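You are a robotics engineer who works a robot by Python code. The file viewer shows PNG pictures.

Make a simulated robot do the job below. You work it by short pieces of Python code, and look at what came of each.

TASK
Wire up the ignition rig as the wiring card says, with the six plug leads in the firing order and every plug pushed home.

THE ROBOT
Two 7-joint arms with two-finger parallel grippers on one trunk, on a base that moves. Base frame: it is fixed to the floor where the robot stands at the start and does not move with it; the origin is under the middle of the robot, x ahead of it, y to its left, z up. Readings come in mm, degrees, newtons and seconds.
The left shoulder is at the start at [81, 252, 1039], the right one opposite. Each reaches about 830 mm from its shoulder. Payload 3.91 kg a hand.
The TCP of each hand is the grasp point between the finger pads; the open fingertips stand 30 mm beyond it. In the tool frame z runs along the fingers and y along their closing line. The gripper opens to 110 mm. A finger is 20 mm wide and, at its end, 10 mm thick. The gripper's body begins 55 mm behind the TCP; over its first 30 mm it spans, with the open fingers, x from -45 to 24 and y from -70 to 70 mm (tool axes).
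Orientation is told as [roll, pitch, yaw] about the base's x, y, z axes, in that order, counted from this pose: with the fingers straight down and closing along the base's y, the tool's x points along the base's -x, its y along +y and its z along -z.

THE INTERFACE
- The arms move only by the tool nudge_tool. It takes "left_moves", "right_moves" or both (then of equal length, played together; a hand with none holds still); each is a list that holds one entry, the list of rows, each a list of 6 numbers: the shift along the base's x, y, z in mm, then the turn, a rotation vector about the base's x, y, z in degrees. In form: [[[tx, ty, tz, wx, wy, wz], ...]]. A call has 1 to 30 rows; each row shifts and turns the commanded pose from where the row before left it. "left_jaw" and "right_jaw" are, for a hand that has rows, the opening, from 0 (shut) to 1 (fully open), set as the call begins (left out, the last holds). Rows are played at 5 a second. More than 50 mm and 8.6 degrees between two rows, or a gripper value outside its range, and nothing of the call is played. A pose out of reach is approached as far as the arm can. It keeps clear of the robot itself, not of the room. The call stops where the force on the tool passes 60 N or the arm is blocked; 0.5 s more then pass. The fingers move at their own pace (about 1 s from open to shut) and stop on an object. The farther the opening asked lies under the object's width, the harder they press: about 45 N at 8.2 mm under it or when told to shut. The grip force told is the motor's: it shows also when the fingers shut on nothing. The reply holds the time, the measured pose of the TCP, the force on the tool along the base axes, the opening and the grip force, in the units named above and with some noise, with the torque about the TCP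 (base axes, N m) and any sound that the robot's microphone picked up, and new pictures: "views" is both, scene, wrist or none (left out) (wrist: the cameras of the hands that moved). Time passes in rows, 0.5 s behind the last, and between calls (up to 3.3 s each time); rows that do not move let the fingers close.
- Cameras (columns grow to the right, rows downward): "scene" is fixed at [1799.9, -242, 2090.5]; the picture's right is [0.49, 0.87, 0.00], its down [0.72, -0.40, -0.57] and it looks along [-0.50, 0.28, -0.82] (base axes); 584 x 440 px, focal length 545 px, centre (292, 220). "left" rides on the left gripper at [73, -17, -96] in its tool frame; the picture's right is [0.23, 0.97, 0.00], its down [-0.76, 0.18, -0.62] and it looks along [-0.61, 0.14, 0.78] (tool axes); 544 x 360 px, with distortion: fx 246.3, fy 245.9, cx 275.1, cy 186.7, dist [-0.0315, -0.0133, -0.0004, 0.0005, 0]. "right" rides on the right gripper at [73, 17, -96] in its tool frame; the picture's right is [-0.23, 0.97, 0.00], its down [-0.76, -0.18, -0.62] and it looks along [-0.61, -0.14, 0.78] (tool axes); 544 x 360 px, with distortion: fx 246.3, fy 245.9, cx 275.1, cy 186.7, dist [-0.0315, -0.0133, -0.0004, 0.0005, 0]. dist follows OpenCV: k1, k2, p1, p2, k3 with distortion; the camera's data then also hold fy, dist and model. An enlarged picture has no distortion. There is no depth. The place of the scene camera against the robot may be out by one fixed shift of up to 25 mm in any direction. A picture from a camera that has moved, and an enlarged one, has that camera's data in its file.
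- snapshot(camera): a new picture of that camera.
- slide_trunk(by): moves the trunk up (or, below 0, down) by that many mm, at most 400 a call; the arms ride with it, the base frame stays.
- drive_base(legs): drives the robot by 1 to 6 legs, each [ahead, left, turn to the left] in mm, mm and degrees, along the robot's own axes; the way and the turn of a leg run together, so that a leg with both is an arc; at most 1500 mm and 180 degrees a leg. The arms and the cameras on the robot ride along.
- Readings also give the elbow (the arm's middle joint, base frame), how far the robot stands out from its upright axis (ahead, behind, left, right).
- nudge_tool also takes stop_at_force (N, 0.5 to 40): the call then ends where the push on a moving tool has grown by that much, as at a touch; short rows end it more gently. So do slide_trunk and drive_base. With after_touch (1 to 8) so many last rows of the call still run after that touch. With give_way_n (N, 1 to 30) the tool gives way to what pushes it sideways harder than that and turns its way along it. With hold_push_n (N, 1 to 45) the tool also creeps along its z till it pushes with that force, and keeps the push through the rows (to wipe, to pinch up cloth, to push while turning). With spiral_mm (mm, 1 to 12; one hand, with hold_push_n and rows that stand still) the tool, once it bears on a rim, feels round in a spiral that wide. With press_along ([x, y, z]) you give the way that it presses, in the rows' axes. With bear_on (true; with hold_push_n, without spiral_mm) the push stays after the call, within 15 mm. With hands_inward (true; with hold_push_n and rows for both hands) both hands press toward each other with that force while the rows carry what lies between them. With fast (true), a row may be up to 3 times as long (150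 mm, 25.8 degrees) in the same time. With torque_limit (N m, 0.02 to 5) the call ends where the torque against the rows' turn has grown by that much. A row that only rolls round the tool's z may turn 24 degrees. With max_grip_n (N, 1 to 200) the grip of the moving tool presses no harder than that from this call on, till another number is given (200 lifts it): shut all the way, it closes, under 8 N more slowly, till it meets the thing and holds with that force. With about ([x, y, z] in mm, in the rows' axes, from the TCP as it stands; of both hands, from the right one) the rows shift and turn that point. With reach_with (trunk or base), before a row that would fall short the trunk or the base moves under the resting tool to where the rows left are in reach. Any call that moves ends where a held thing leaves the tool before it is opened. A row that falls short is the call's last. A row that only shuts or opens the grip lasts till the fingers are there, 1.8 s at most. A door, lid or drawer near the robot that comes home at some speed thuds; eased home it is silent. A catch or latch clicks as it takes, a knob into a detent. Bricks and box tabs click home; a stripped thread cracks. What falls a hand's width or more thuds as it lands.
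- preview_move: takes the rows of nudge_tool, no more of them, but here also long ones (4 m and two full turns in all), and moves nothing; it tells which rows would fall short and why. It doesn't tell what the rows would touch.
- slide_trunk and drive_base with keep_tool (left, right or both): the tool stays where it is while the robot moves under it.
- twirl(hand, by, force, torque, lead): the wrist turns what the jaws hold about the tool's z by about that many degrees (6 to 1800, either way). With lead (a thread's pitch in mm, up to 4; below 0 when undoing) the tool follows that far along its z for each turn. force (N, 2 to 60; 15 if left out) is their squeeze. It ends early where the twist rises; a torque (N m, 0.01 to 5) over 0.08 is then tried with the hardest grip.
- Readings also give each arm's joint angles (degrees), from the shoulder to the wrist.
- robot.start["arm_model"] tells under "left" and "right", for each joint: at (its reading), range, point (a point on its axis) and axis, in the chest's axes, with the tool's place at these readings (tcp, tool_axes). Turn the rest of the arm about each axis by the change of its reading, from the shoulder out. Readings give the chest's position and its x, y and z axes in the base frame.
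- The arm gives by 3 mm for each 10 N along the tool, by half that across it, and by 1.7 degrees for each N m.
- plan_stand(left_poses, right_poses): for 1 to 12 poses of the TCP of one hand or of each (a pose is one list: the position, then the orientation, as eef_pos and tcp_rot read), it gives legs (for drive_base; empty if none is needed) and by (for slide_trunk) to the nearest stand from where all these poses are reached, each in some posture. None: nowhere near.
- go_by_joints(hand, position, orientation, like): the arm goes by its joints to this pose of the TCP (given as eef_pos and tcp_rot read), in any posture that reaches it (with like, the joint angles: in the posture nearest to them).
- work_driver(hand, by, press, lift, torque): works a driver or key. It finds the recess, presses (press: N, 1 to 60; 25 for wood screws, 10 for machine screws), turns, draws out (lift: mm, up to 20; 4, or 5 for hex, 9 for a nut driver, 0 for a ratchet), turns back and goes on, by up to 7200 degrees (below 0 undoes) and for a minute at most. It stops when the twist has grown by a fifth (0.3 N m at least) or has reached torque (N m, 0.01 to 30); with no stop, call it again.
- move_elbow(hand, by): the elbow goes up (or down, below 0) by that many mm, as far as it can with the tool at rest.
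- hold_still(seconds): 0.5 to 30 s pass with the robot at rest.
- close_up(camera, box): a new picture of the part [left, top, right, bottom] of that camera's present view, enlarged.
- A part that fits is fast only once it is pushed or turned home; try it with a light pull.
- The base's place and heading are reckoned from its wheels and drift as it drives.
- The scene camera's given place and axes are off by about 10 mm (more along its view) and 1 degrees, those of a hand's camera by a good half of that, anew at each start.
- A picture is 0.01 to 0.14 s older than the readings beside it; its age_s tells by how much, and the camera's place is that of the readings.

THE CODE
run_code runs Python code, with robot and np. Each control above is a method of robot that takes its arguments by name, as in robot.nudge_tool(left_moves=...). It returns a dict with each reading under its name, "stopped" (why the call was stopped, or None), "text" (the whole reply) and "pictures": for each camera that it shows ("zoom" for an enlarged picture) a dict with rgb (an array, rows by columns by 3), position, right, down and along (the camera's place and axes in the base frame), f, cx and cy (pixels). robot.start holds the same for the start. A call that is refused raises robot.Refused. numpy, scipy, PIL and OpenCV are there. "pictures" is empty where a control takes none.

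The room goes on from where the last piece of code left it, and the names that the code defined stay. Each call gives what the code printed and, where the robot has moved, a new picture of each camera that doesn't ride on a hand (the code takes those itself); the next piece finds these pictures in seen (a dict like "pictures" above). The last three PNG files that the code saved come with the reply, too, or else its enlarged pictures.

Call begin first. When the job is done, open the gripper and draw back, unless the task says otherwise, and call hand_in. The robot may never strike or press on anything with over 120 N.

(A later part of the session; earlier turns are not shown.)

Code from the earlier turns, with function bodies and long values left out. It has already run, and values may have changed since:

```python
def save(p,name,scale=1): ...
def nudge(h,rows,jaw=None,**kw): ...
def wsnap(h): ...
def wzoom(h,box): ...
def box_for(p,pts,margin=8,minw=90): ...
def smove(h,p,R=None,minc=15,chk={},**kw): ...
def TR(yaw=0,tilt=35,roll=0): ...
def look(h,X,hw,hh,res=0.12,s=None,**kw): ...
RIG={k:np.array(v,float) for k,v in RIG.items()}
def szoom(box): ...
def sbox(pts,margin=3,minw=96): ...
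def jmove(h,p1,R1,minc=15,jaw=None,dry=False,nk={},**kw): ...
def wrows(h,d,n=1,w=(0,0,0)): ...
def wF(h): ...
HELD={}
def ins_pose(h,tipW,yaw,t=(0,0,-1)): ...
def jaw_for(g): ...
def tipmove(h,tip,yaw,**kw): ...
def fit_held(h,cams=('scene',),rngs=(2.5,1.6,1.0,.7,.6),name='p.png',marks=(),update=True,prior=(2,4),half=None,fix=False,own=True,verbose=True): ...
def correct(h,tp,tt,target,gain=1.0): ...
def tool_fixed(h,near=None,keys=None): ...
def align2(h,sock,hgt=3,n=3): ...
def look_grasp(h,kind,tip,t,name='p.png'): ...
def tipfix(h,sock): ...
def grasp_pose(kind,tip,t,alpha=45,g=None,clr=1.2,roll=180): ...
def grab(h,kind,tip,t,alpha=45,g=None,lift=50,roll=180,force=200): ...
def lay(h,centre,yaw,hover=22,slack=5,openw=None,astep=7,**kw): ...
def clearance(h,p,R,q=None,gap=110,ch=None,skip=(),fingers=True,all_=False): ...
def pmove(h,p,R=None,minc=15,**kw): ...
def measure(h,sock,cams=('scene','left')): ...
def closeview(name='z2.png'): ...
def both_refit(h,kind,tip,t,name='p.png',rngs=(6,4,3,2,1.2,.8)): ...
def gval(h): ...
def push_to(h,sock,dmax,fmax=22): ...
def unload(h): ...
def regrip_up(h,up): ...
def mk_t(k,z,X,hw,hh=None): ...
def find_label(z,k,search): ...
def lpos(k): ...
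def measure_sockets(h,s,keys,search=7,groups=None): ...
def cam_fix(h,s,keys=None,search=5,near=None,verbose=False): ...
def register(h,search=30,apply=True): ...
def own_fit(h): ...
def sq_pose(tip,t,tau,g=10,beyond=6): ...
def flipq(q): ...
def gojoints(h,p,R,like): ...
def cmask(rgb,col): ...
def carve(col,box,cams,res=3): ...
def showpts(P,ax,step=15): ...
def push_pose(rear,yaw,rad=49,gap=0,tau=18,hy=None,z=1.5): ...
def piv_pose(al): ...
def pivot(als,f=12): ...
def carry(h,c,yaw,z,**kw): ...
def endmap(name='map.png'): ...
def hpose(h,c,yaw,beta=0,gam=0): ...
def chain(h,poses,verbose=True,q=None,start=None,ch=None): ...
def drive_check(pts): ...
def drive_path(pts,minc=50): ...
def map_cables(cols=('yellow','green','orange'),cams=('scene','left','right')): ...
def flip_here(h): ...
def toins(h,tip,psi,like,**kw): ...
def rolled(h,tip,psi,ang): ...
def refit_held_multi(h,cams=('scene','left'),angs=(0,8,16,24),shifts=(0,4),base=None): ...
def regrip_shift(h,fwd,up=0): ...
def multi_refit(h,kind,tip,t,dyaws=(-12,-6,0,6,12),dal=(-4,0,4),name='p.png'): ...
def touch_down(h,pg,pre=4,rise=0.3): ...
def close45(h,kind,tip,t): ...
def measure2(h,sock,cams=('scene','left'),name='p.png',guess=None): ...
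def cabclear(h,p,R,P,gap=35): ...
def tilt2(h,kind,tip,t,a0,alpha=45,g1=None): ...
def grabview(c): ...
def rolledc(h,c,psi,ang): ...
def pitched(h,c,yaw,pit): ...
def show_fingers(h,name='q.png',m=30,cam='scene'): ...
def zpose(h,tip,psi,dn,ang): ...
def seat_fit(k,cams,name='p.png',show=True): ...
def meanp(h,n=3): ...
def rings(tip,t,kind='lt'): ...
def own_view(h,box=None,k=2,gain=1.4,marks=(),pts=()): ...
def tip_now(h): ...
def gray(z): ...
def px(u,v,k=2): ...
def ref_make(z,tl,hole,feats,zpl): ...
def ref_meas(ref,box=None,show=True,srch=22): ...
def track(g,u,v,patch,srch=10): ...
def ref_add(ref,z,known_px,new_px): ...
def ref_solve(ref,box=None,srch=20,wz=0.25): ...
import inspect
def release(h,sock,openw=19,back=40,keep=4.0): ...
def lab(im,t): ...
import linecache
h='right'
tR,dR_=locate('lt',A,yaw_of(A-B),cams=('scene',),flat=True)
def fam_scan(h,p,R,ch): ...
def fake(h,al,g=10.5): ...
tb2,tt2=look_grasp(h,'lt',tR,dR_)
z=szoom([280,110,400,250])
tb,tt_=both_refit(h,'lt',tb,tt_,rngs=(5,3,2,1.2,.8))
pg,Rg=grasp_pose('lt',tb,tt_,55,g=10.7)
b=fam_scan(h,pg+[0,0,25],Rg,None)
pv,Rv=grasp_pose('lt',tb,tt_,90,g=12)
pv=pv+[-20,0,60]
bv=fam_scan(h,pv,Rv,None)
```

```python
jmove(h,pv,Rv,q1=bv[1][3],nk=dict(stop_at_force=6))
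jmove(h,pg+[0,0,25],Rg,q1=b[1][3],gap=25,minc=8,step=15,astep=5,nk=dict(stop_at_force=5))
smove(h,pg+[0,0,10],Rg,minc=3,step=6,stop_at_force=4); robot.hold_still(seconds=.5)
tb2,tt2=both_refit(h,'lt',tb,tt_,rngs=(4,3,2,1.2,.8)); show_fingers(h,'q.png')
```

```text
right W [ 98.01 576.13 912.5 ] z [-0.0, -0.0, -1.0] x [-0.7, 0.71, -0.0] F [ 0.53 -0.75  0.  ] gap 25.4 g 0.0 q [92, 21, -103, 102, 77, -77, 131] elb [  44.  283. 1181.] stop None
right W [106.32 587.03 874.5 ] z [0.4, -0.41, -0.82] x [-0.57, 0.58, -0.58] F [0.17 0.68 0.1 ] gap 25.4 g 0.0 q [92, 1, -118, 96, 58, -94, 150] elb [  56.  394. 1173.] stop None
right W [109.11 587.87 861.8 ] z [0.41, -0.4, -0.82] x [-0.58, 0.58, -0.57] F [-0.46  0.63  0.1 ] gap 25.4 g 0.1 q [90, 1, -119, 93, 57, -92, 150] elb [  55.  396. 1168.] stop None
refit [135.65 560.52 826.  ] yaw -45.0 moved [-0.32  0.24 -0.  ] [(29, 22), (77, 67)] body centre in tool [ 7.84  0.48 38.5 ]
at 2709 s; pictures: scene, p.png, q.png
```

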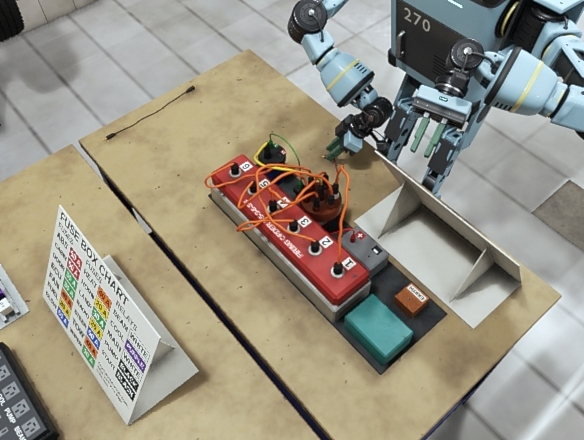

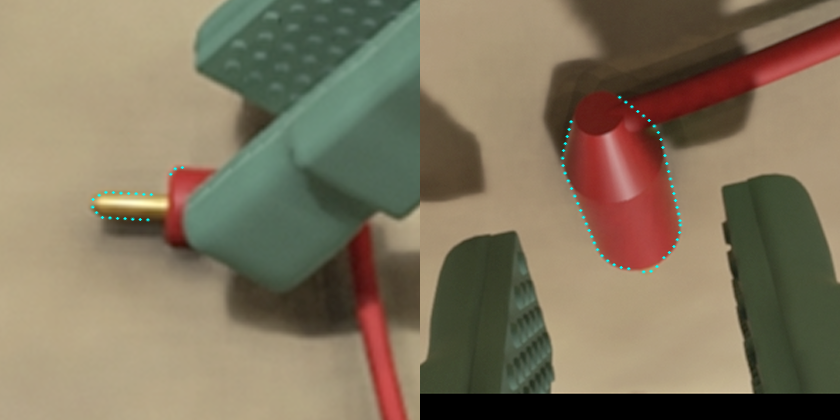

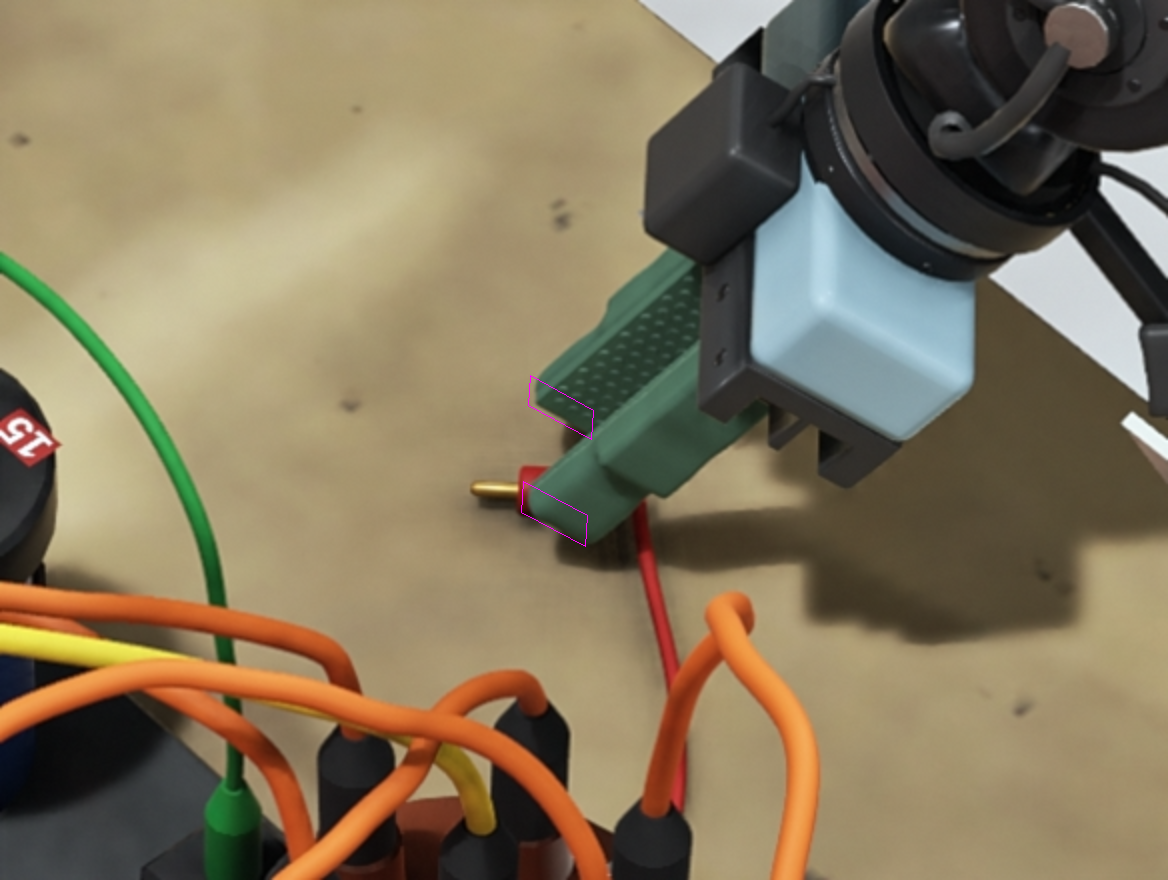

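```python
pg,Rg=grasp_pose('lt',tb2,tt2,55,g=10.5); print(touch_down(h,pg,rise=0))
for i in range(3):
    F=wF(h)
    if F[2]>1.2: break
    nudge(h,wrows(h,[0,0,-0.5],1)+[[0]*6]*2)
print(wF(h)); close45(h,'lt',tb2,tt2); ims=[own_fit(h)]
for d in ([0,0,12],[0,0,15]):
    r=nudge(h,wrows(h,d,2)+[[0]*6]); ims.append(own_fit(h))
save(np.hstack(ims),'q.png'); robot.hold_still(seconds=.5)
tp,tt=fit_held(h,('scene',),update=False); print(HELD[h],gval(h))
```

```text
touch True [ 0.12  1.39 -1.91] F [-0.19  0.87 -0.6 ]
True
[-0.68  0.58  2.9 ]
gap 11.4 {'kind': 'lt', 'tip': array([-19.89,   0.  ,  42.85]), 't': array([-0.82,  0.  ,  0.57])} g 11.7 axis depth 6.6
own: axis depth from corner 6.75 y -0.31 gap 11.4 [(15, 11)]
own: axis depth from corner 6.78 y -0.16 gap 11.4 [(16, 12)]
own: axis depth from corner 6.76 y -0.19 gap 11.4 [(17, 11)]
held right tip [-19.45   0.08  44.05] t [-80.     1.24  59.99] d [0.43 0.08 1.2 ] | tilt [ 41.01 -39.97] [(45, 22), (23, 16)]
{'kind': 'lt', 'tip': array([-19.89,   0.  ,  42.85]), 't': array([-0.82,  0.  ,  0.57])} 11.65882850083609
at 2717 s; pictures: scene, q.png, p.png
```

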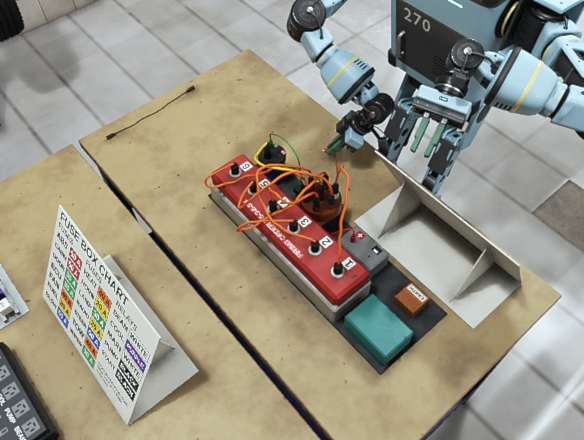

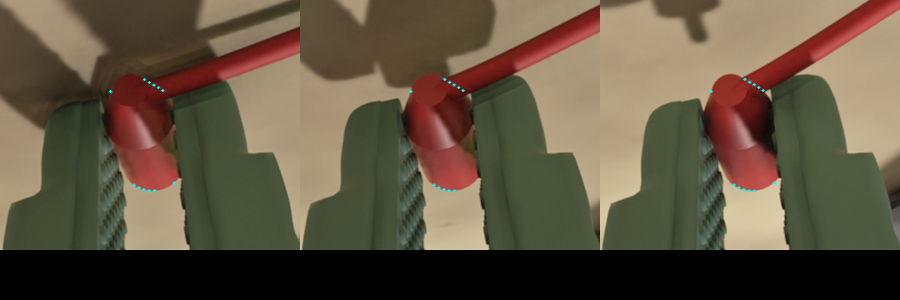

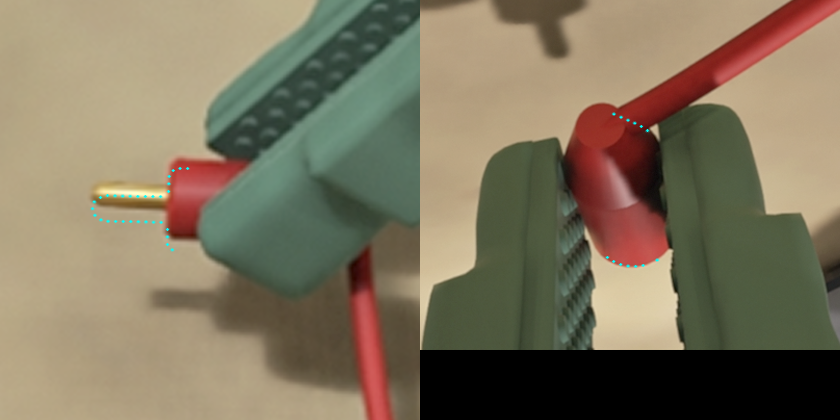

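```python
dn0=np.degrees(np.arcsin(HELD[h]['t'][2])); print(dn0)
WL=[((135,545,895),-30,55,180),((140,515,935),5,52,180),((150,490,970),35,47,160),((155,480,985),42,42,110),((160,480,985),42,38,60),((165,480,980),40,dn0,0),((175,520,965),10,dn0,0),((220,545,955),0,dn0,0)]
print(chain(h,[zpose(h,*w) for w in WL]+[ins_pose(h,RIG['c15']+[0,0,12],0)]))
```

```text
34.913721811839636
[100. 565. 919.] {'ok': np.True_, 'clear': (40.5, 'table', [10.0, 20.0, 30.0]), 'margin': 23.2, 'jump': 5, 'q': [101.0, 8.0, -121.0, 111.0, 55.0, -90.0, 144.0]}
[ 98. 511. 957.] {'ok': np.True_, 'clear': (73.6, 'table', [10.0, -20.0, 30.0]), 'margin': 12.5, 'jump': 3, 'q': [114.0, 24.0, -132.0, 132.0, 33.0, -71.0, 124.0]}
[119. 460. 989.] {'ok': np.True_, 'clear': (110.2, 'table', [10.0, 20.0, 30.0]), 'margin': 2.8, 'jump': 10, 'q': [125.0, 45.0, -144.0, 134.0, 17.0, -39.0, 75.0]}
[ 140.  442. 1009.] {'ok': np.True_, 'clear': (124.7, 'coil', [-10.0, -20.0, 30.0]), 'margin': 1.6, 'jump': 15, 'q': [124.0, 55.0, -140.0, 130.0, 21.0, -27.0, 8.0]}
[ 151.  449. 1019.] {'ok': np.True_, 'clear': (120.6, 'plugs', [10.0, -20.0, 30.0]), 'margin': 7.2, 'jump': 4, 'q': [124.0, 55.0, -139.0, 129.0, 13.0, -26.0, -35.0]}
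[ 147.  465. 1021.] {'ok': np.True_, 'clear': (115.7, 'plugs', [10.0, 20.0, 30.0]), 'margin': 8.1, 'jump': 4, 'q': [120.0, 54.0, -136.0, 131.0, 5.0, -32.0, -87.0]}
[ 152.  516. 1006.] {'ok': np.True_, 'clear': (99.3, 'coil', [0.0, 10.0, 30.0]), 'margin': 11.0, 'jump': 8, 'q': [100.0, 36.0, -116.0, 130.0, 15.0, -79.0, -74.0]}
[196. 545. 996.] {'ok': np.True_, 'clear': (57.3, 'coil', [-10.0, 10.0, 30.0]), 'margin': 17.7, 'jump': 5, 'q': [96.0, 26.0, -110.0, 117.0, 20.0, -85.0, -73.0]}
[259. 550. 984.] {'ok': np.True_, 'clear': (12.6, 'plugs', [-10.0, 20.0, 30.0]), 'margin': 31.3, 'jump': 5, 'q': [95.0, 24.0, -109.0, 103.0, 21.0, -74.0, -77.0]}
True
at 2717 s; pictures: none, as the robot has not moved
```

```python
WL=[((145,545,895),-30,55,180),((170,510,930),5,52,180),((195,480,955),33,47,160),((200,475,965),38,42,110),((205,475,965),38,38,60),((210,478,960),36,dn0,0),((205,520,960),10,dn0,0),((225,545,950),0,dn0,0)]
ok=chain(h,[zpose(h,*w) for w in WL]+[ins_pose(h,RIG['c15']+[0,0,12],0)])
if ok:
    for w in WL[:3]: pmove(h,*zpose(h,*w),step=10,astep=4,minc=10,stop_at_force=3); own_fit(h)
z=szoom([240,90,400,250]); save(z,'a.png',2); save(wsnap(h),'r.png',2)
```

```text
[110. 565. 919.] {'ok': np.True_, 'clear': (40.5, 'table', [10.0, 20.0, 30.0]), 'margin': 23.5, 'jump': 5, 'q': [101.0, 8.0, -121.0, 110.0, 55.0, -88.0, 143.0]}
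[128. 506. 952.] {'ok': np.True_, 'clear': (73.0, 'table', [10.0, -20.0, 30.0]), 'margin': 13.6, 'jump': 4, 'q': [114.0, 24.0, -133.0, 126.0, 34.0, -66.0, 121.0]}
[163. 451. 974.] {'ok': np.True_, 'clear': (90.0, 'coil', [-10.0, -20.0, 30.0]), 'margin': 1.7, 'jump': 11, 'q': [122.0, 44.0, -142.0, 124.0, 19.0, -34.0, 73.0]}
[183. 438. 989.] {'ok': np.True_, 'clear': (86.3, 'plugs', [-10.0, -20.0, 30.0]), 'margin': 1.6, 'jump': 14, 'q': [122.0, 49.0, -141.0, 121.0, 15.0, -25.0, 19.0]}
[194. 444. 999.] {'ok': np.True_, 'clear': (78.8, 'plugs', [10.0, -20.0, 30.0]), 'margin': 5.9, 'jump': 4, 'q': [122.0, 49.0, -141.0, 120.0, 6.0, -25.0, -23.0]}
[ 191.  464. 1001.] {'ok': np.True_, 'clear': (74.3, 'plugs', [10.0, 20.0, 30.0]), 'margin': 6.7, 'jump': 5, 'q': [118.0, 47.0, -137.0, 122.0, 1.0, -31.0, -78.0]}
[ 182.  516. 1001.] {'ok': np.True_, 'clear': (69.3, 'plugs', [10.0, 20.0, 30.0]), 'margin': 12.3, 'jump': 7, 'q': [105.0, 33.0, -121.0, 125.0, 16.0, -72.0, -71.0]}
[201. 545. 991.] {'ok': np.True_, 'clear': (50.2, 'coil', [-10.0, 10.0, 30.0]), 'margin': 23.5, 'jump': 5, 'q': [99.0, 25.0, -114.0, 116.0, 21.0, -82.0, -69.0]}
[259. 550. 984.] {'ok': np.True_, 'clear': (12.6, 'plugs', [-10.0, 20.0, 30.0]), 'margin': 32.2, 'jump': 4, 'q': [99.0, 22.0, -113.0, 103.0, 23.0, -73.0, -73.0]}
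right W [108.37 564.03 920.2 ] z [0.5, -0.28, -0.82] x [-0.71, 0.41, -0.57] F [-0.02 -0.1  -0.5 ] gap 11.4 g 44.5 q [99, 9, -118, 110, 53, -91, 142] elb [  61.  347. 1215.] stop None
own: axis depth from corner 6.74 y -0.3 gap 11.4 [(16, 11)]
right W [129.23 505.98 949.3 ] z [0.62, 0.05, -0.79] x [-0.78, -0.06, -0.62] F [-0.02 -0.1   0.2 ] gap 11.4 g 44.9 q [108, 28, -127, 126, 33, -70, 115] elb [  34.  236. 1263.] stop None
own: axis depth from corner 6.81 y -0.36 gap 11.4 [(15, 9)]
right W [162.52 451.   973.3 ] z [0.57, 0.38, -0.73] x [-0.39, -0.66, -0.64] F [1.07 1.38 0.4 ] gap 11.4 g 44.9 q [110, 52, -126, 125, 29, -38, 54] elb [ -40.  124. 1260.] stop None
own: axis depth from corner 6.65 y -0.3 gap 11.4 [(16, 14)]
at 2726 s; pictures: scene, a.png, r.png
```

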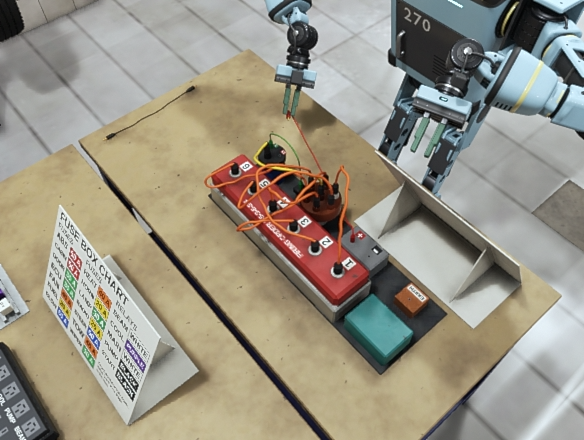

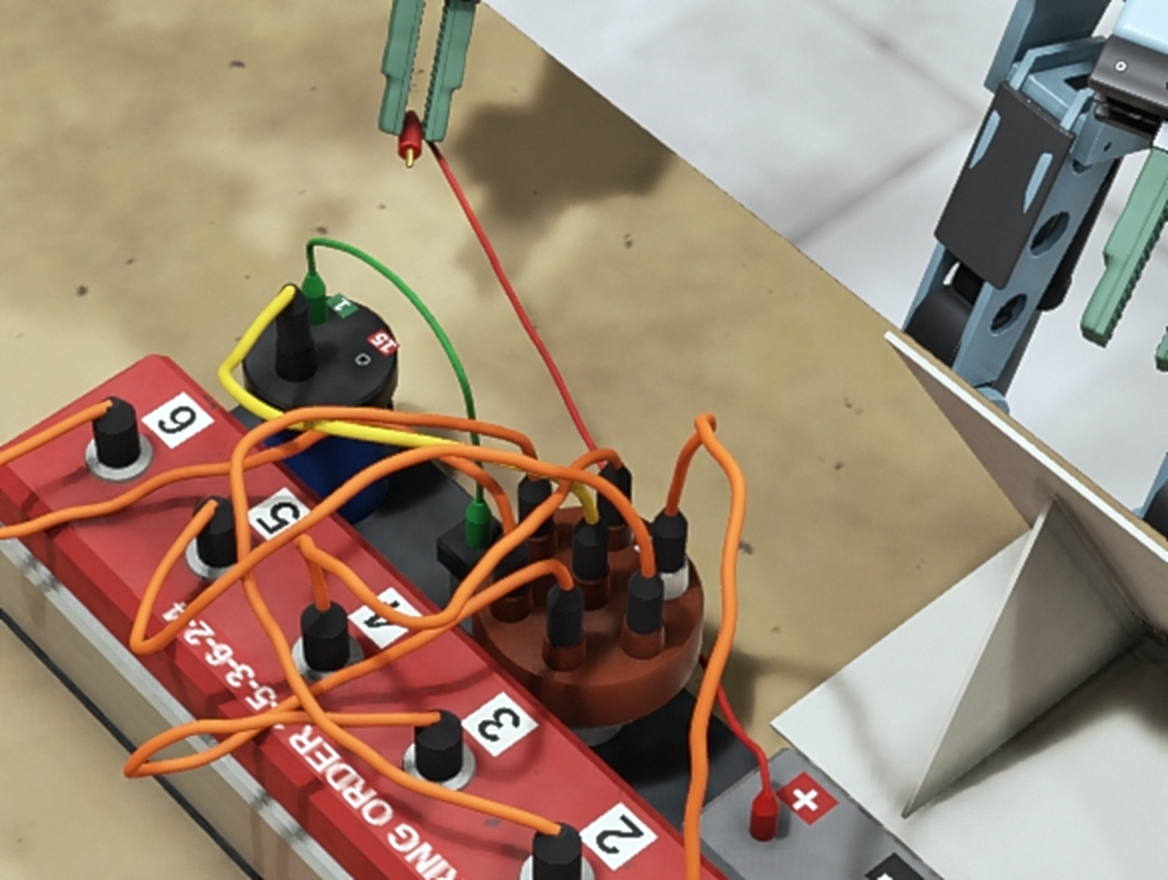

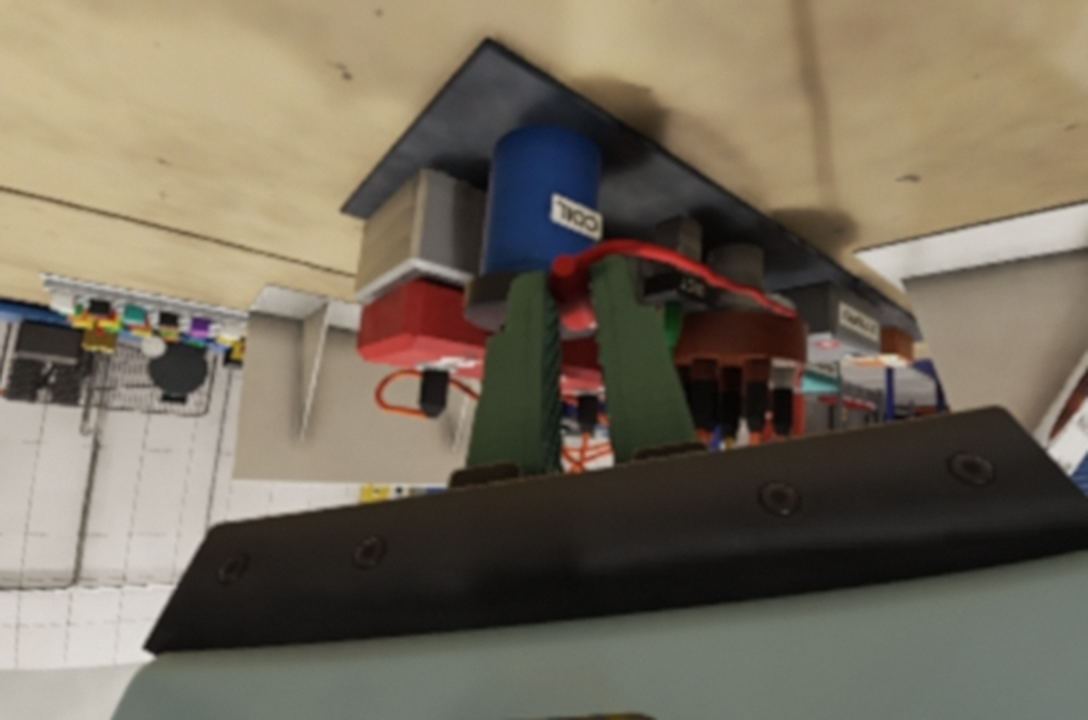

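```python
WL=[((197,505,950),35,47,160),((198,522,955),40,42,110),((200,522,955),40,38,60),((202,520,950),36,dn0,0),((205,535,950),10,dn0,0),((225,548,948),0,dn0,0)]
ok=chain(h,[zpose(h,*w) for w in WL]+[ins_pose(h,RIG['c15']+[0,0,12],0)])
if ok:
    for w in WL[:4]: pmove(h,*zpose(h,*w),step=10,astep=4,minc=10,stop_at_force=3); own_fit(h)
z=szoom([240,90,400,250]); save(z,'a.png',2); save(wsnap(h),'r.png',2)
```

```text
[166. 475. 969.] {'ok': np.True_, 'clear': (73.2, 'coil', [-10.0, -20.0, 30.0]), 'margin': 20.1, 'jump': 5, 'q': [110.0, 47.0, -127.0, 123.0, 28.0, -38.0, 57.0]}
[182. 484. 979.] {'ok': np.True_, 'clear': (61.7, 'coil', [10.0, -20.0, 30.0]), 'margin': 19.8, 'jump': 5, 'q': [110.0, 47.0, -127.0, 120.0, 22.0, -31.0, 8.0]}
[190. 491. 989.] {'ok': np.True_, 'clear': (61.4, 'coil', [10.0, 20.0, 30.0]), 'margin': 19.9, 'jump': 4, 'q': [110.0, 47.0, -127.0, 119.0, 15.0, -30.0, -36.0]}
[183. 506. 991.] {'ok': np.True_, 'clear': (60.7, 'coil', [10.0, 20.0, 30.0]), 'margin': 20.3, 'jump': 4, 'q': [107.0, 45.0, -125.0, 122.0, 8.0, -39.0, -87.0]}
[182. 531. 991.] {'ok': np.True_, 'clear': (62.3, 'coil', [-10.0, 20.0, 30.0]), 'margin': 20.2, 'jump': 6, 'q': [98.0, 33.0, -114.0, 123.0, 15.0, -75.0, -76.0]}
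[201. 548. 989.] {'ok': np.True_, 'clear': (48.8, 'coil', [-10.0, 20.0, 30.0]), 'margin': 24.8, 'jump': 4, 'q': [95.0, 26.0, -110.0, 115.0, 19.0, -84.0, -73.0]}
[259. 550. 984.] {'ok': np.True_, 'clear': (12.6, 'plugs', [-10.0, 20.0, 30.0]), 'margin': 32.6, 'jump': 4, 'q': [95.0, 24.0, -109.0, 103.0, 21.0, -74.0, -77.0]}
right W [163.5  475.81 969.8 ] z [0.56, 0.39, -0.73] x [-0.37, -0.67, -0.64] F [ 1.14  0.02 -0.8 ] gap 11.4 g 45.1 q [108, 48, -124, 123, 29, -40, 55] elb [ -26.  143. 1255.] stop None
own: axis depth from corner 6.75 y -0.28 gap 11.4 [(17, 16)]
right W [183.62 481.98 977.3 ] z [0.57, 0.47, -0.68] x [0.42, -0.87, -0.25] F [0.73 0.02 0.8 ] gap 11.5 g 45.3 q [112, 46, -129, 120, 22, -31, 9] elb [ -20.  149. 1264.] stop None
own: axis depth from corner 6.82 y -0.47 gap 11.5 [(18, 13)]
right W [188.7  491.94 989.2 ] z [0.61, 0.5, -0.61] x [0.79, -0.47, 0.4] F [-0.48  0.53 -0.4 ] gap 11.5 g 45.4 q [112, 45, -130, 120, 12, -30, -31] elb [ -19.  153. 1274.] stop None
own: axis depth from corner 6.59 y -0.27 gap 11.5 [(18, 16)]
right W [183.59 506.43 991.  ] z [0.66, 0.48, -0.57] x [0.46, 0.34, 0.82] F [0.56 0.17 0.1 ] gap 11.5 g 44.8 q [110, 44, -128, 122, 6, -38, -84] elb [  -9.  161. 1262.] stop None
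own: axis depth from corner 6.67 y -0.19 gap 11.5 [(16, 16)]
at 2738 s; pictures: scene, a.png, r.png
```

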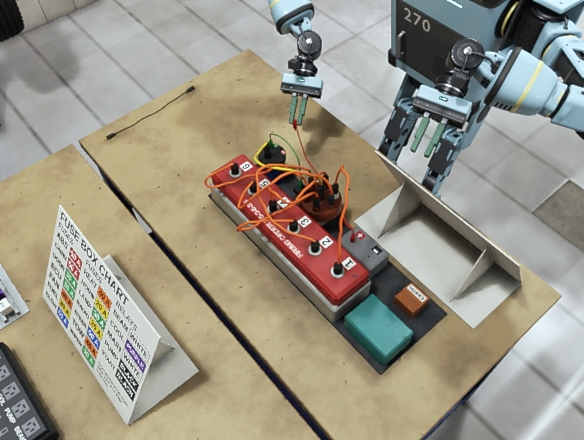

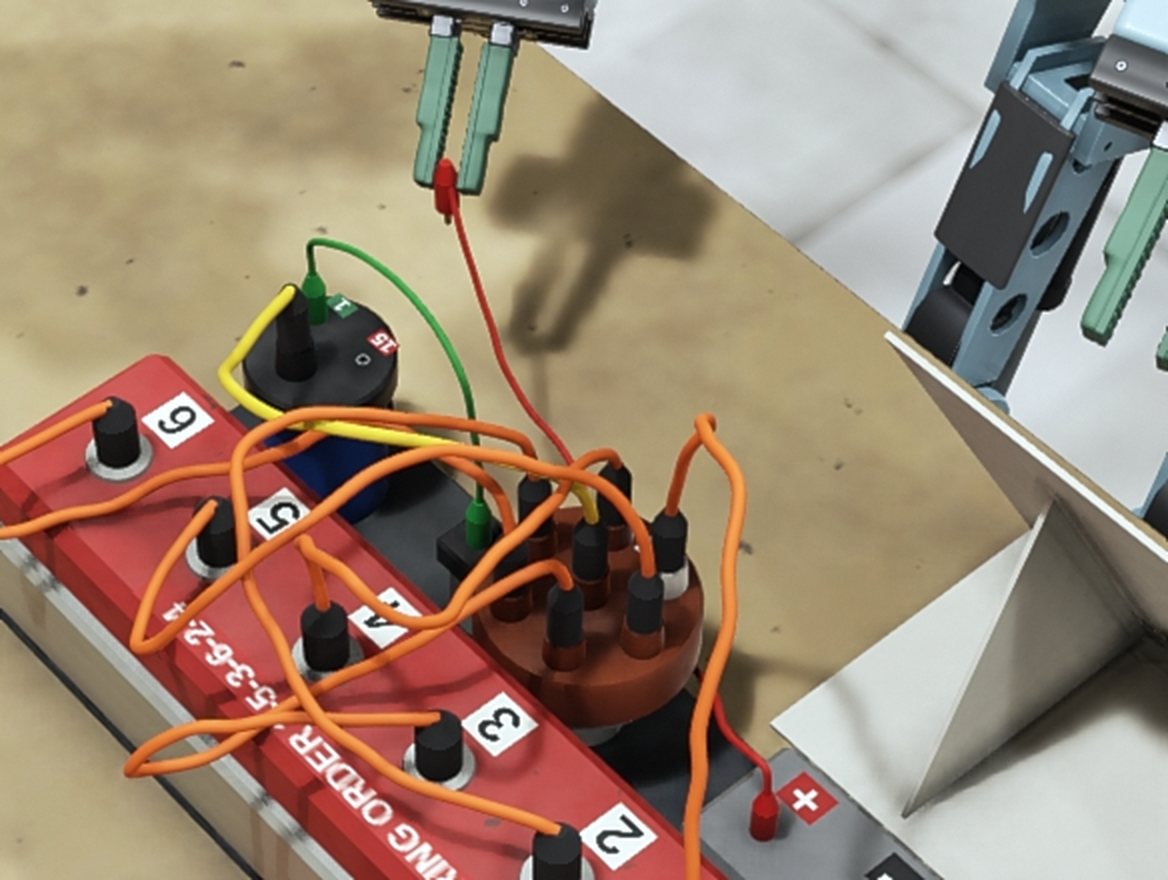

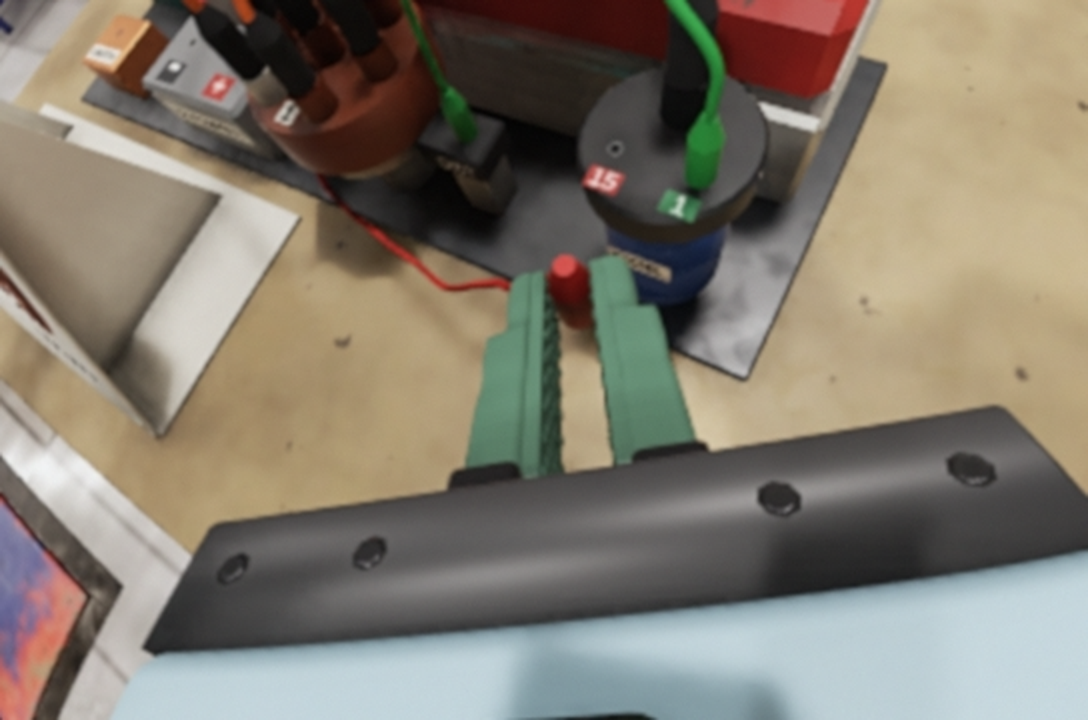

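```python
tipW=tip_now(h); z=szoom(sbox([tipW+[0,0,20]],minw=40)); save(z,'a.png',1.5)
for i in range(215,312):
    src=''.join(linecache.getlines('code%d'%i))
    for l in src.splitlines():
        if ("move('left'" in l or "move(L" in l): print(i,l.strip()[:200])
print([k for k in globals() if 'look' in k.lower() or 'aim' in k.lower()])
```

```text
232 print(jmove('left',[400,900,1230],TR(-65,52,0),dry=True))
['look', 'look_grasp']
at 2738 s; pictures: a.png
```

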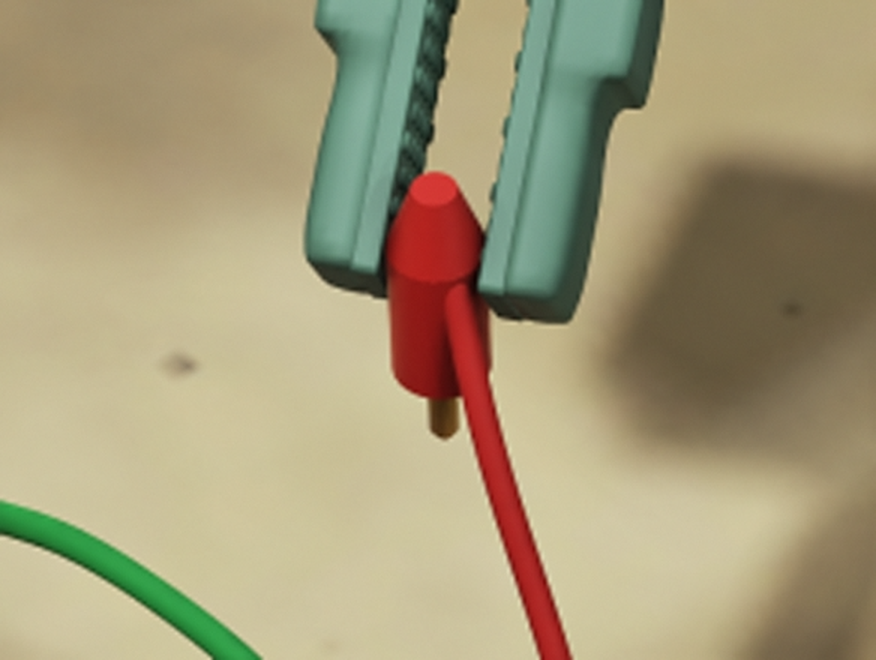

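```python
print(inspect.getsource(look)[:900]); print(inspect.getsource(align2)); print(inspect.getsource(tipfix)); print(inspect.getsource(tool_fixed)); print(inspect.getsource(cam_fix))
for P,yw,tl_ in (([190,740,1185],-60,45),([200,760,1200],-65,50),([170,740,1190],-50,50)):
    try: jmove('left',np.array(P,float),TR(yw,tl_,0),dry=True)
    except Exception as e: print(e)
```

```text
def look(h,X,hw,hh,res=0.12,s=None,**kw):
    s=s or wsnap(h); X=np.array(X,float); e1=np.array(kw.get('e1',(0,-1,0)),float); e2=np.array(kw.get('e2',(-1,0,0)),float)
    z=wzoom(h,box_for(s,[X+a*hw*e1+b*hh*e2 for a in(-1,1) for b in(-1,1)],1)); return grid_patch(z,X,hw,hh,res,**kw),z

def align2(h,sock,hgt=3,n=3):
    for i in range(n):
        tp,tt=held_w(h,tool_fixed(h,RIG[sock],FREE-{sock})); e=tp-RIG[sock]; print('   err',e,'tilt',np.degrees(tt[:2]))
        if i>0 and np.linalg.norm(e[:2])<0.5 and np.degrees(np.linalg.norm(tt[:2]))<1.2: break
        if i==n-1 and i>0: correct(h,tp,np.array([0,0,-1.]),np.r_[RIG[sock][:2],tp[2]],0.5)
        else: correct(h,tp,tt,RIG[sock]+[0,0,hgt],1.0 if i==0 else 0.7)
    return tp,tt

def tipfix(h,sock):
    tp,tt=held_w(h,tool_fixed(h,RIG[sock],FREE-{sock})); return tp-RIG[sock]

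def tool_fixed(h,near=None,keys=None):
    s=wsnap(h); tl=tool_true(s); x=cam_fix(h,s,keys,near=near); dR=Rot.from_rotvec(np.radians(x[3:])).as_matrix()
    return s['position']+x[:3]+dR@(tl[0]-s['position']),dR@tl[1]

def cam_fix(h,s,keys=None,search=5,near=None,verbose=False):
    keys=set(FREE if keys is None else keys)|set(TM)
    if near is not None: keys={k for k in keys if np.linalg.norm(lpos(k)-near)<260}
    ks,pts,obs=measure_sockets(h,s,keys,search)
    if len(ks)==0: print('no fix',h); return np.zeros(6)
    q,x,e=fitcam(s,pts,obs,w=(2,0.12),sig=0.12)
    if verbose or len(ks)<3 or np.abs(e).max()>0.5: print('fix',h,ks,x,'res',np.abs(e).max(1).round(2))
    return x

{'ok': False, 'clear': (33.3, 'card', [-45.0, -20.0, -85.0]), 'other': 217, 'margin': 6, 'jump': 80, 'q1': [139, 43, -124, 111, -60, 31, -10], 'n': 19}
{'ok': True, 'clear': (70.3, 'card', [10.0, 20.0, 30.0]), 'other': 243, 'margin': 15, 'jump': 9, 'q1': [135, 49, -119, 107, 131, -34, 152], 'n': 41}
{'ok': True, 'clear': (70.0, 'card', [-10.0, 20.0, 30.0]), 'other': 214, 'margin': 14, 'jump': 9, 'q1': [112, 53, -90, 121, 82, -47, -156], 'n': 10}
at 2738 s; pictures: none, as the robot has not moved
```

```python
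jmove('left',np.array([170,740,1190.]),TR(-50,50,0),q1=[112,53,-90,121,82,-47,-156],jaw=1.0,nk=dict(stop_at_force=6))
tipmove(h,[222,572,952],20,step=10,astep=4,minc=10,stop_at_force=3)
tipmove(h,[262,585,948],12,step=8,astep=3,minc=8,stop_at_force=3)
sl=wsnap('left'); save(sl,'l.png',2); save(wsnap(h),'r.png',2); z=szoom(sbox([RIG['c15']+[-10,20,20]],minw=60)); save(z,'a.png',1.5)
```

```text
left W [ 171.76  738.43 1189.5 ] z [0.5, -0.58, -0.64] x [0.41, -0.49, 0.77] F [-0.02  0.32 -0.2 ] gap 109.5 g 0.1 q [103, 52, -78, 121, 79, -54, -157] elb [ -63. 1119. 1251.] stop None
right W [199.59 566.33 992.9 ] z [0.77, 0.28, -0.58] x [0.54, 0.2, 0.82] F [-0.12  0.34 -0.4 ] gap 11.5 g 45.0 q [106, 28, -121, 118, 16, -62, -76] elb [  42.  240. 1248.] stop None
right W [238.88 576.14 988.6 ] z [0.8, 0.17, -0.57] x [0.56, 0.12, 0.82] F [ 1.04 -0.37 -0.4 ] gap 11.4 g 44.9 q [104, 22, -118, 108, 21, -65, -74] elb [  53.  272. 1235.] stop None
at 2751 s; pictures: scene, l.png, r.png, a.png
```

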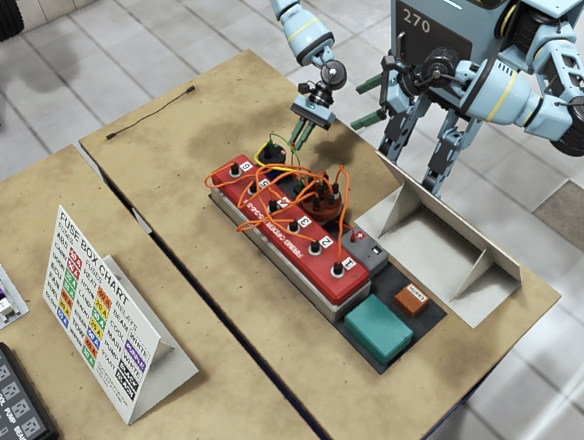

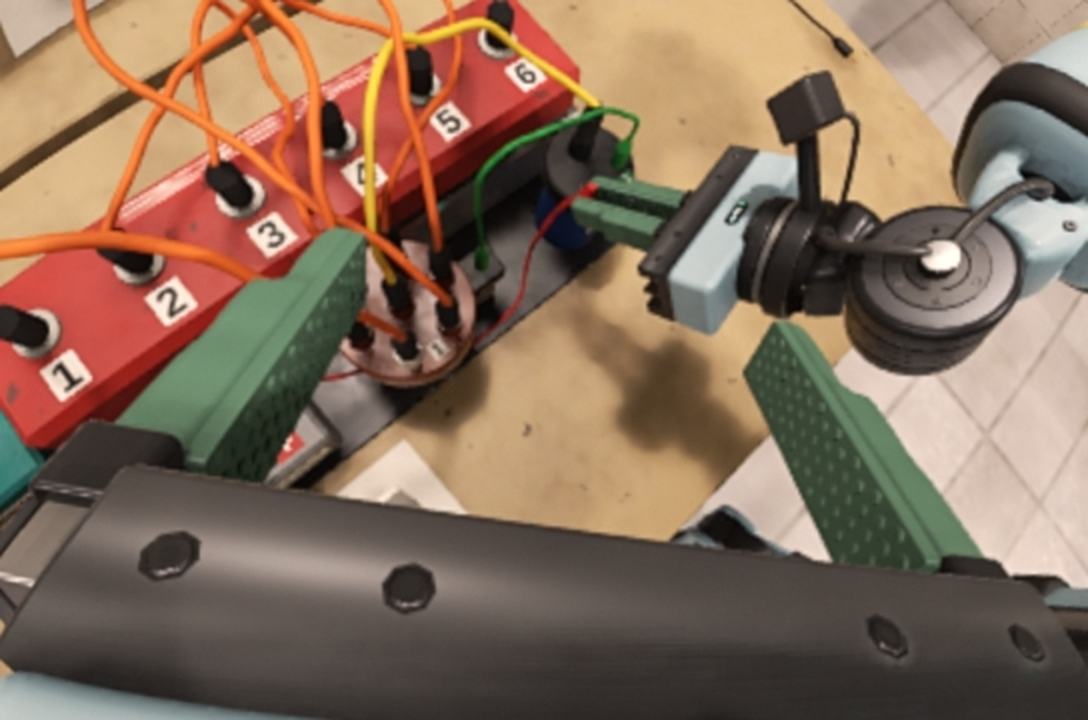

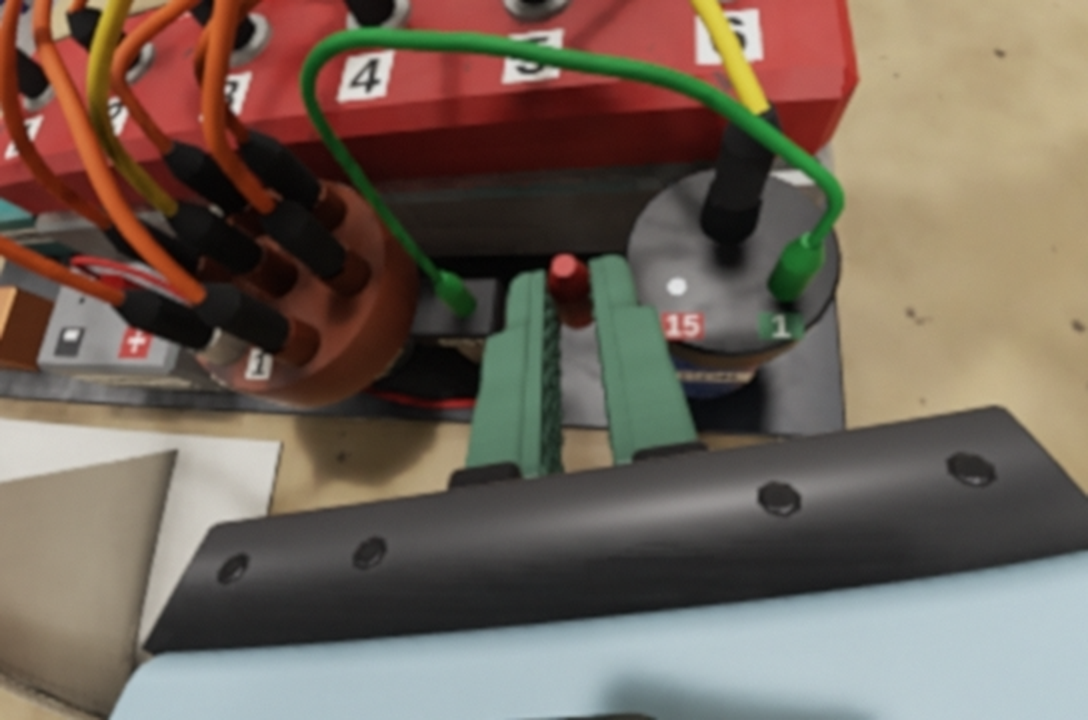

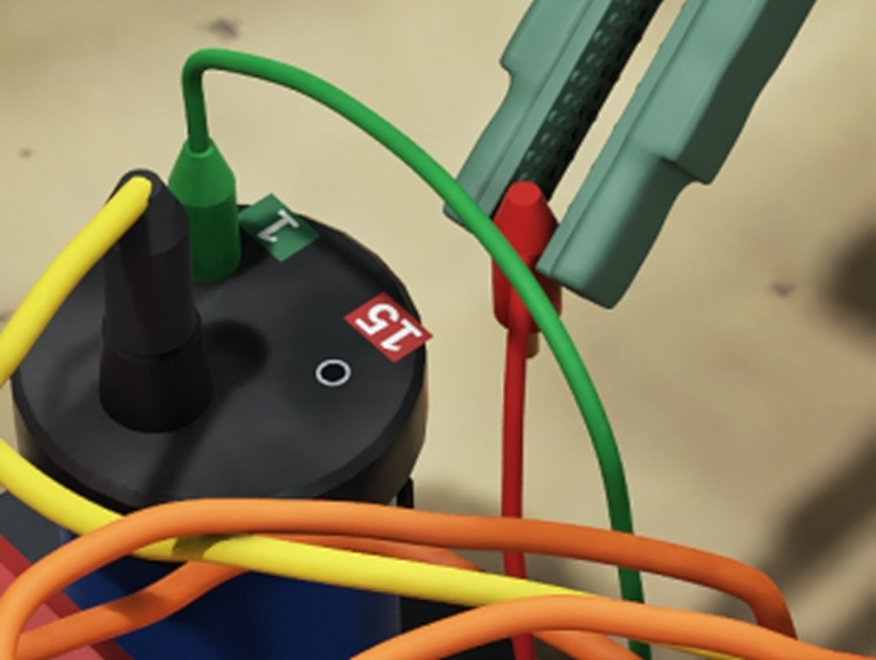

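```python
tipmove(h,[280,575,945],12,step=6,astep=3,minc=6,stop_at_force=3)
tipmove(h,RIG['c15']+[0,0,9],12,step=5,astep=3,minc=4,stop_at_force=3); robot.hold_still(seconds=.5)
z=szoom(sbox([RIG['c15']+[0,5,20]],minw=45)); save(z,'a.png',1.5)
C=np.array([RIG['c15']+[x,y,zz] for x in(-35,35) for y in(-30,45) for zz in(-10,50)]); save(np.clip(np.array(wzoom('left',box_for(wsnap('left'),C,1))['rgb'])*1.4,0,255),'l.png',2)
tp,tt=measure(h,'c15')
```

```text
right W [256.96 572.21 986.3 ] z [0.8, 0.16, -0.57] x [0.56, 0.12, 0.82] F [-0.7  -0.75  0.  ] gap 11.4 g 44.9 q [104, 22, -118, 105, 21, -62, -75] elb [  52.  271. 1237.] stop None
right W [260.39 544.43 982.6 ] z [0.8, 0.17, -0.57] x [0.56, 0.12, 0.82] F [ 0.24  0.15 -0.1 ] gap 11.4 g 45.0 q [104, 27, -119, 106, 19, -60, -76] elb [  45.  248. 1238.] stop None
fix right ['n5', 'n6'] [ 0.52 -0.44 -0.88 -0.1   0.    0.07] res [0.07 0.07]
fix right ['n5', 'n6'] [ 0.52 -0.44 -0.88 -0.1   0.    0.07] res [0.07 0.07]
held right tip [-18.73  -0.76  42.7 ] t [-81.3   -1.5   58.21] d [ 0.07 -0.15 -0.06] | tilt [0.49 0.91] [(40, 33), (9, 8), (17, 17)]
offset [-0.58  0.08  9.68]
at 2755 s; pictures: scene, a.png, l.png, p.png
```

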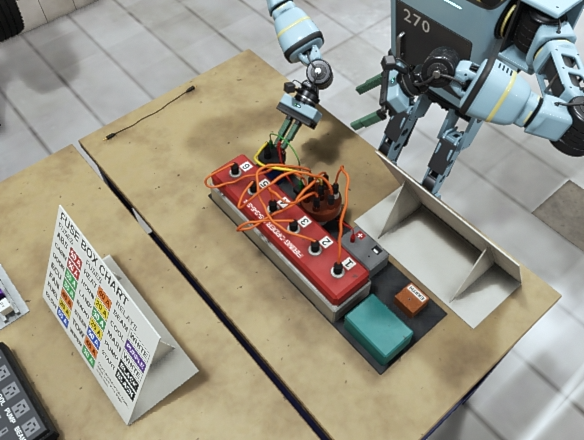

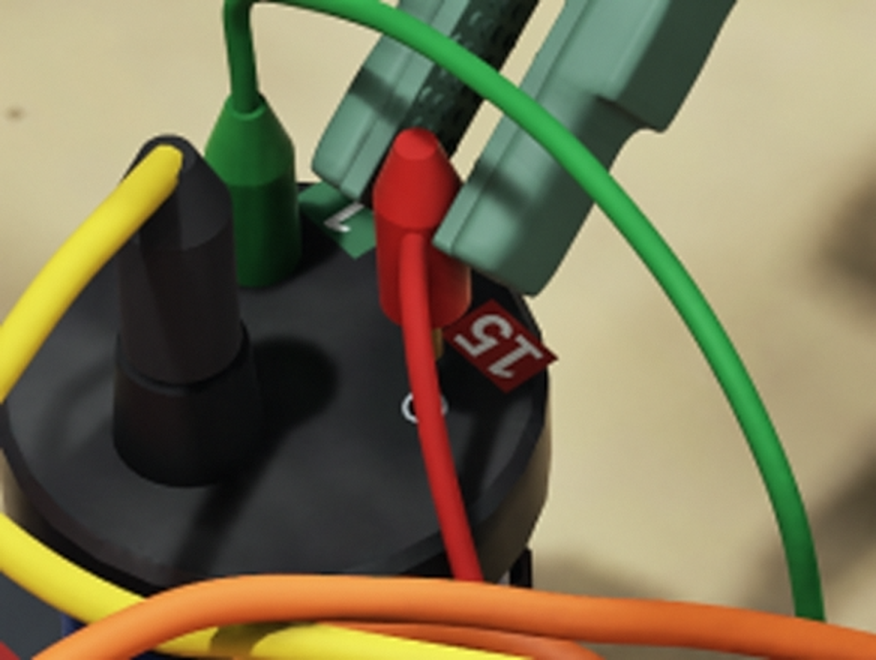

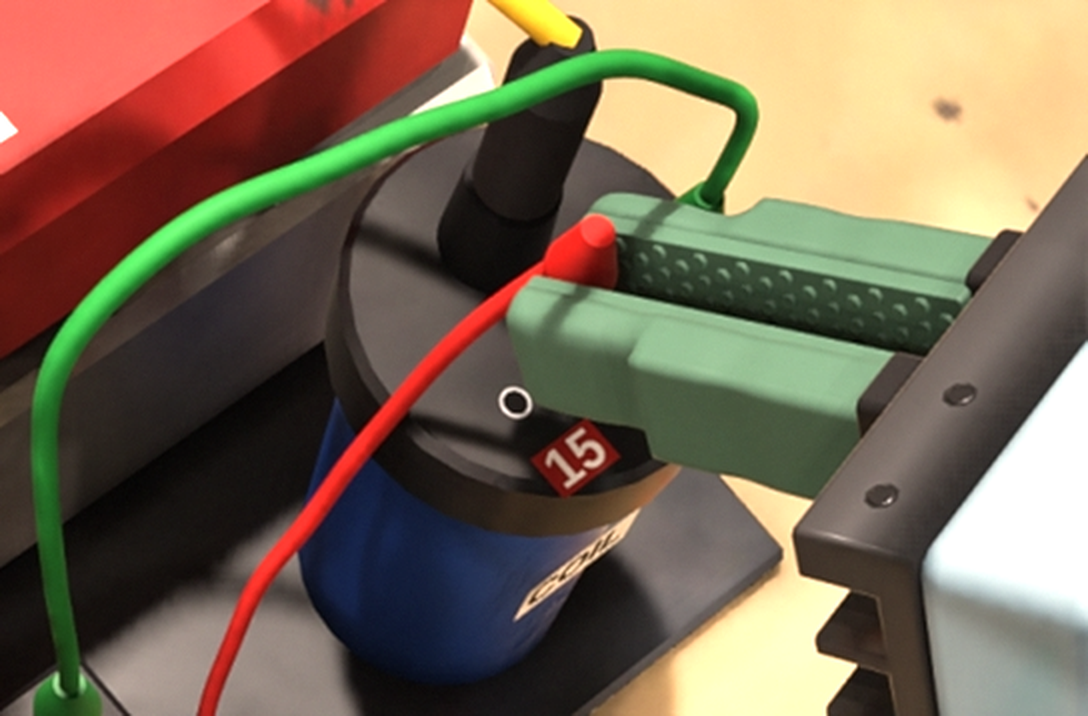

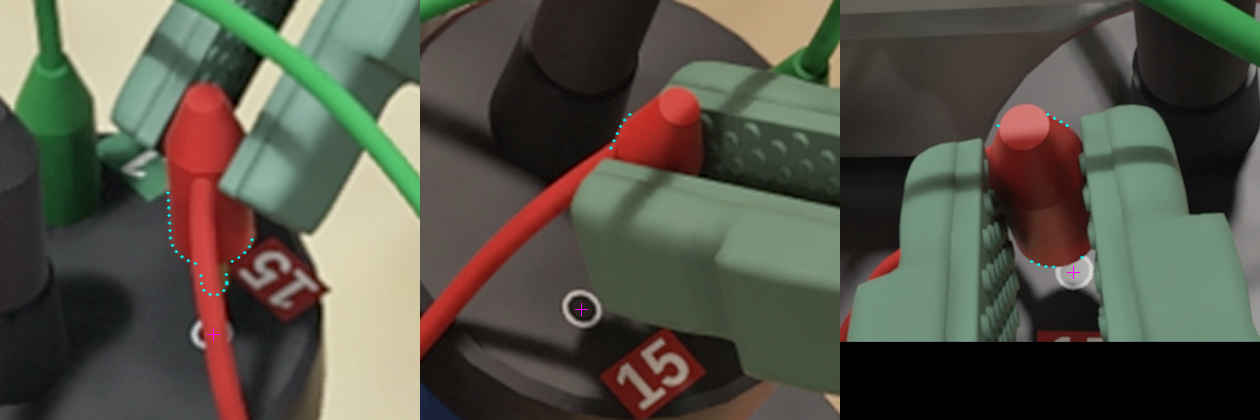

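```python
correct(h,tp,np.array([0,0,-1.]),RIG['c15']+[0,0,3.5]); robot.hold_still(seconds=.5)
tp,tt=measure(h,'c15'); print(gval(h))
z=szoom(sbox([RIG['c15']+[0,0,10]],minw=24)); save(np.clip(np.array(z['rgb'])*1.5,0,255),'a.png',1.5)
```

```text
fix right ['n6'] [ 0.42 -1.25  0.43 -0.01 -0.01 -0.01] res [0.]
fix right ['n6'] [ 0.42 -1.25  0.43 -0.01 -0.01 -0.01] res [0.]
held right tip [-19.55  -0.8   43.03] t [-82.42  -1.53  56.61] d [-0.13 -0.01  0.07] | tilt [-0.53  0.74] [(42, 39), (9, 9), (17, 17)]
offset [-1.14  0.29  2.52]
11.48811001705415
at 2756 s; pictures: scene, p.png, a.png
```

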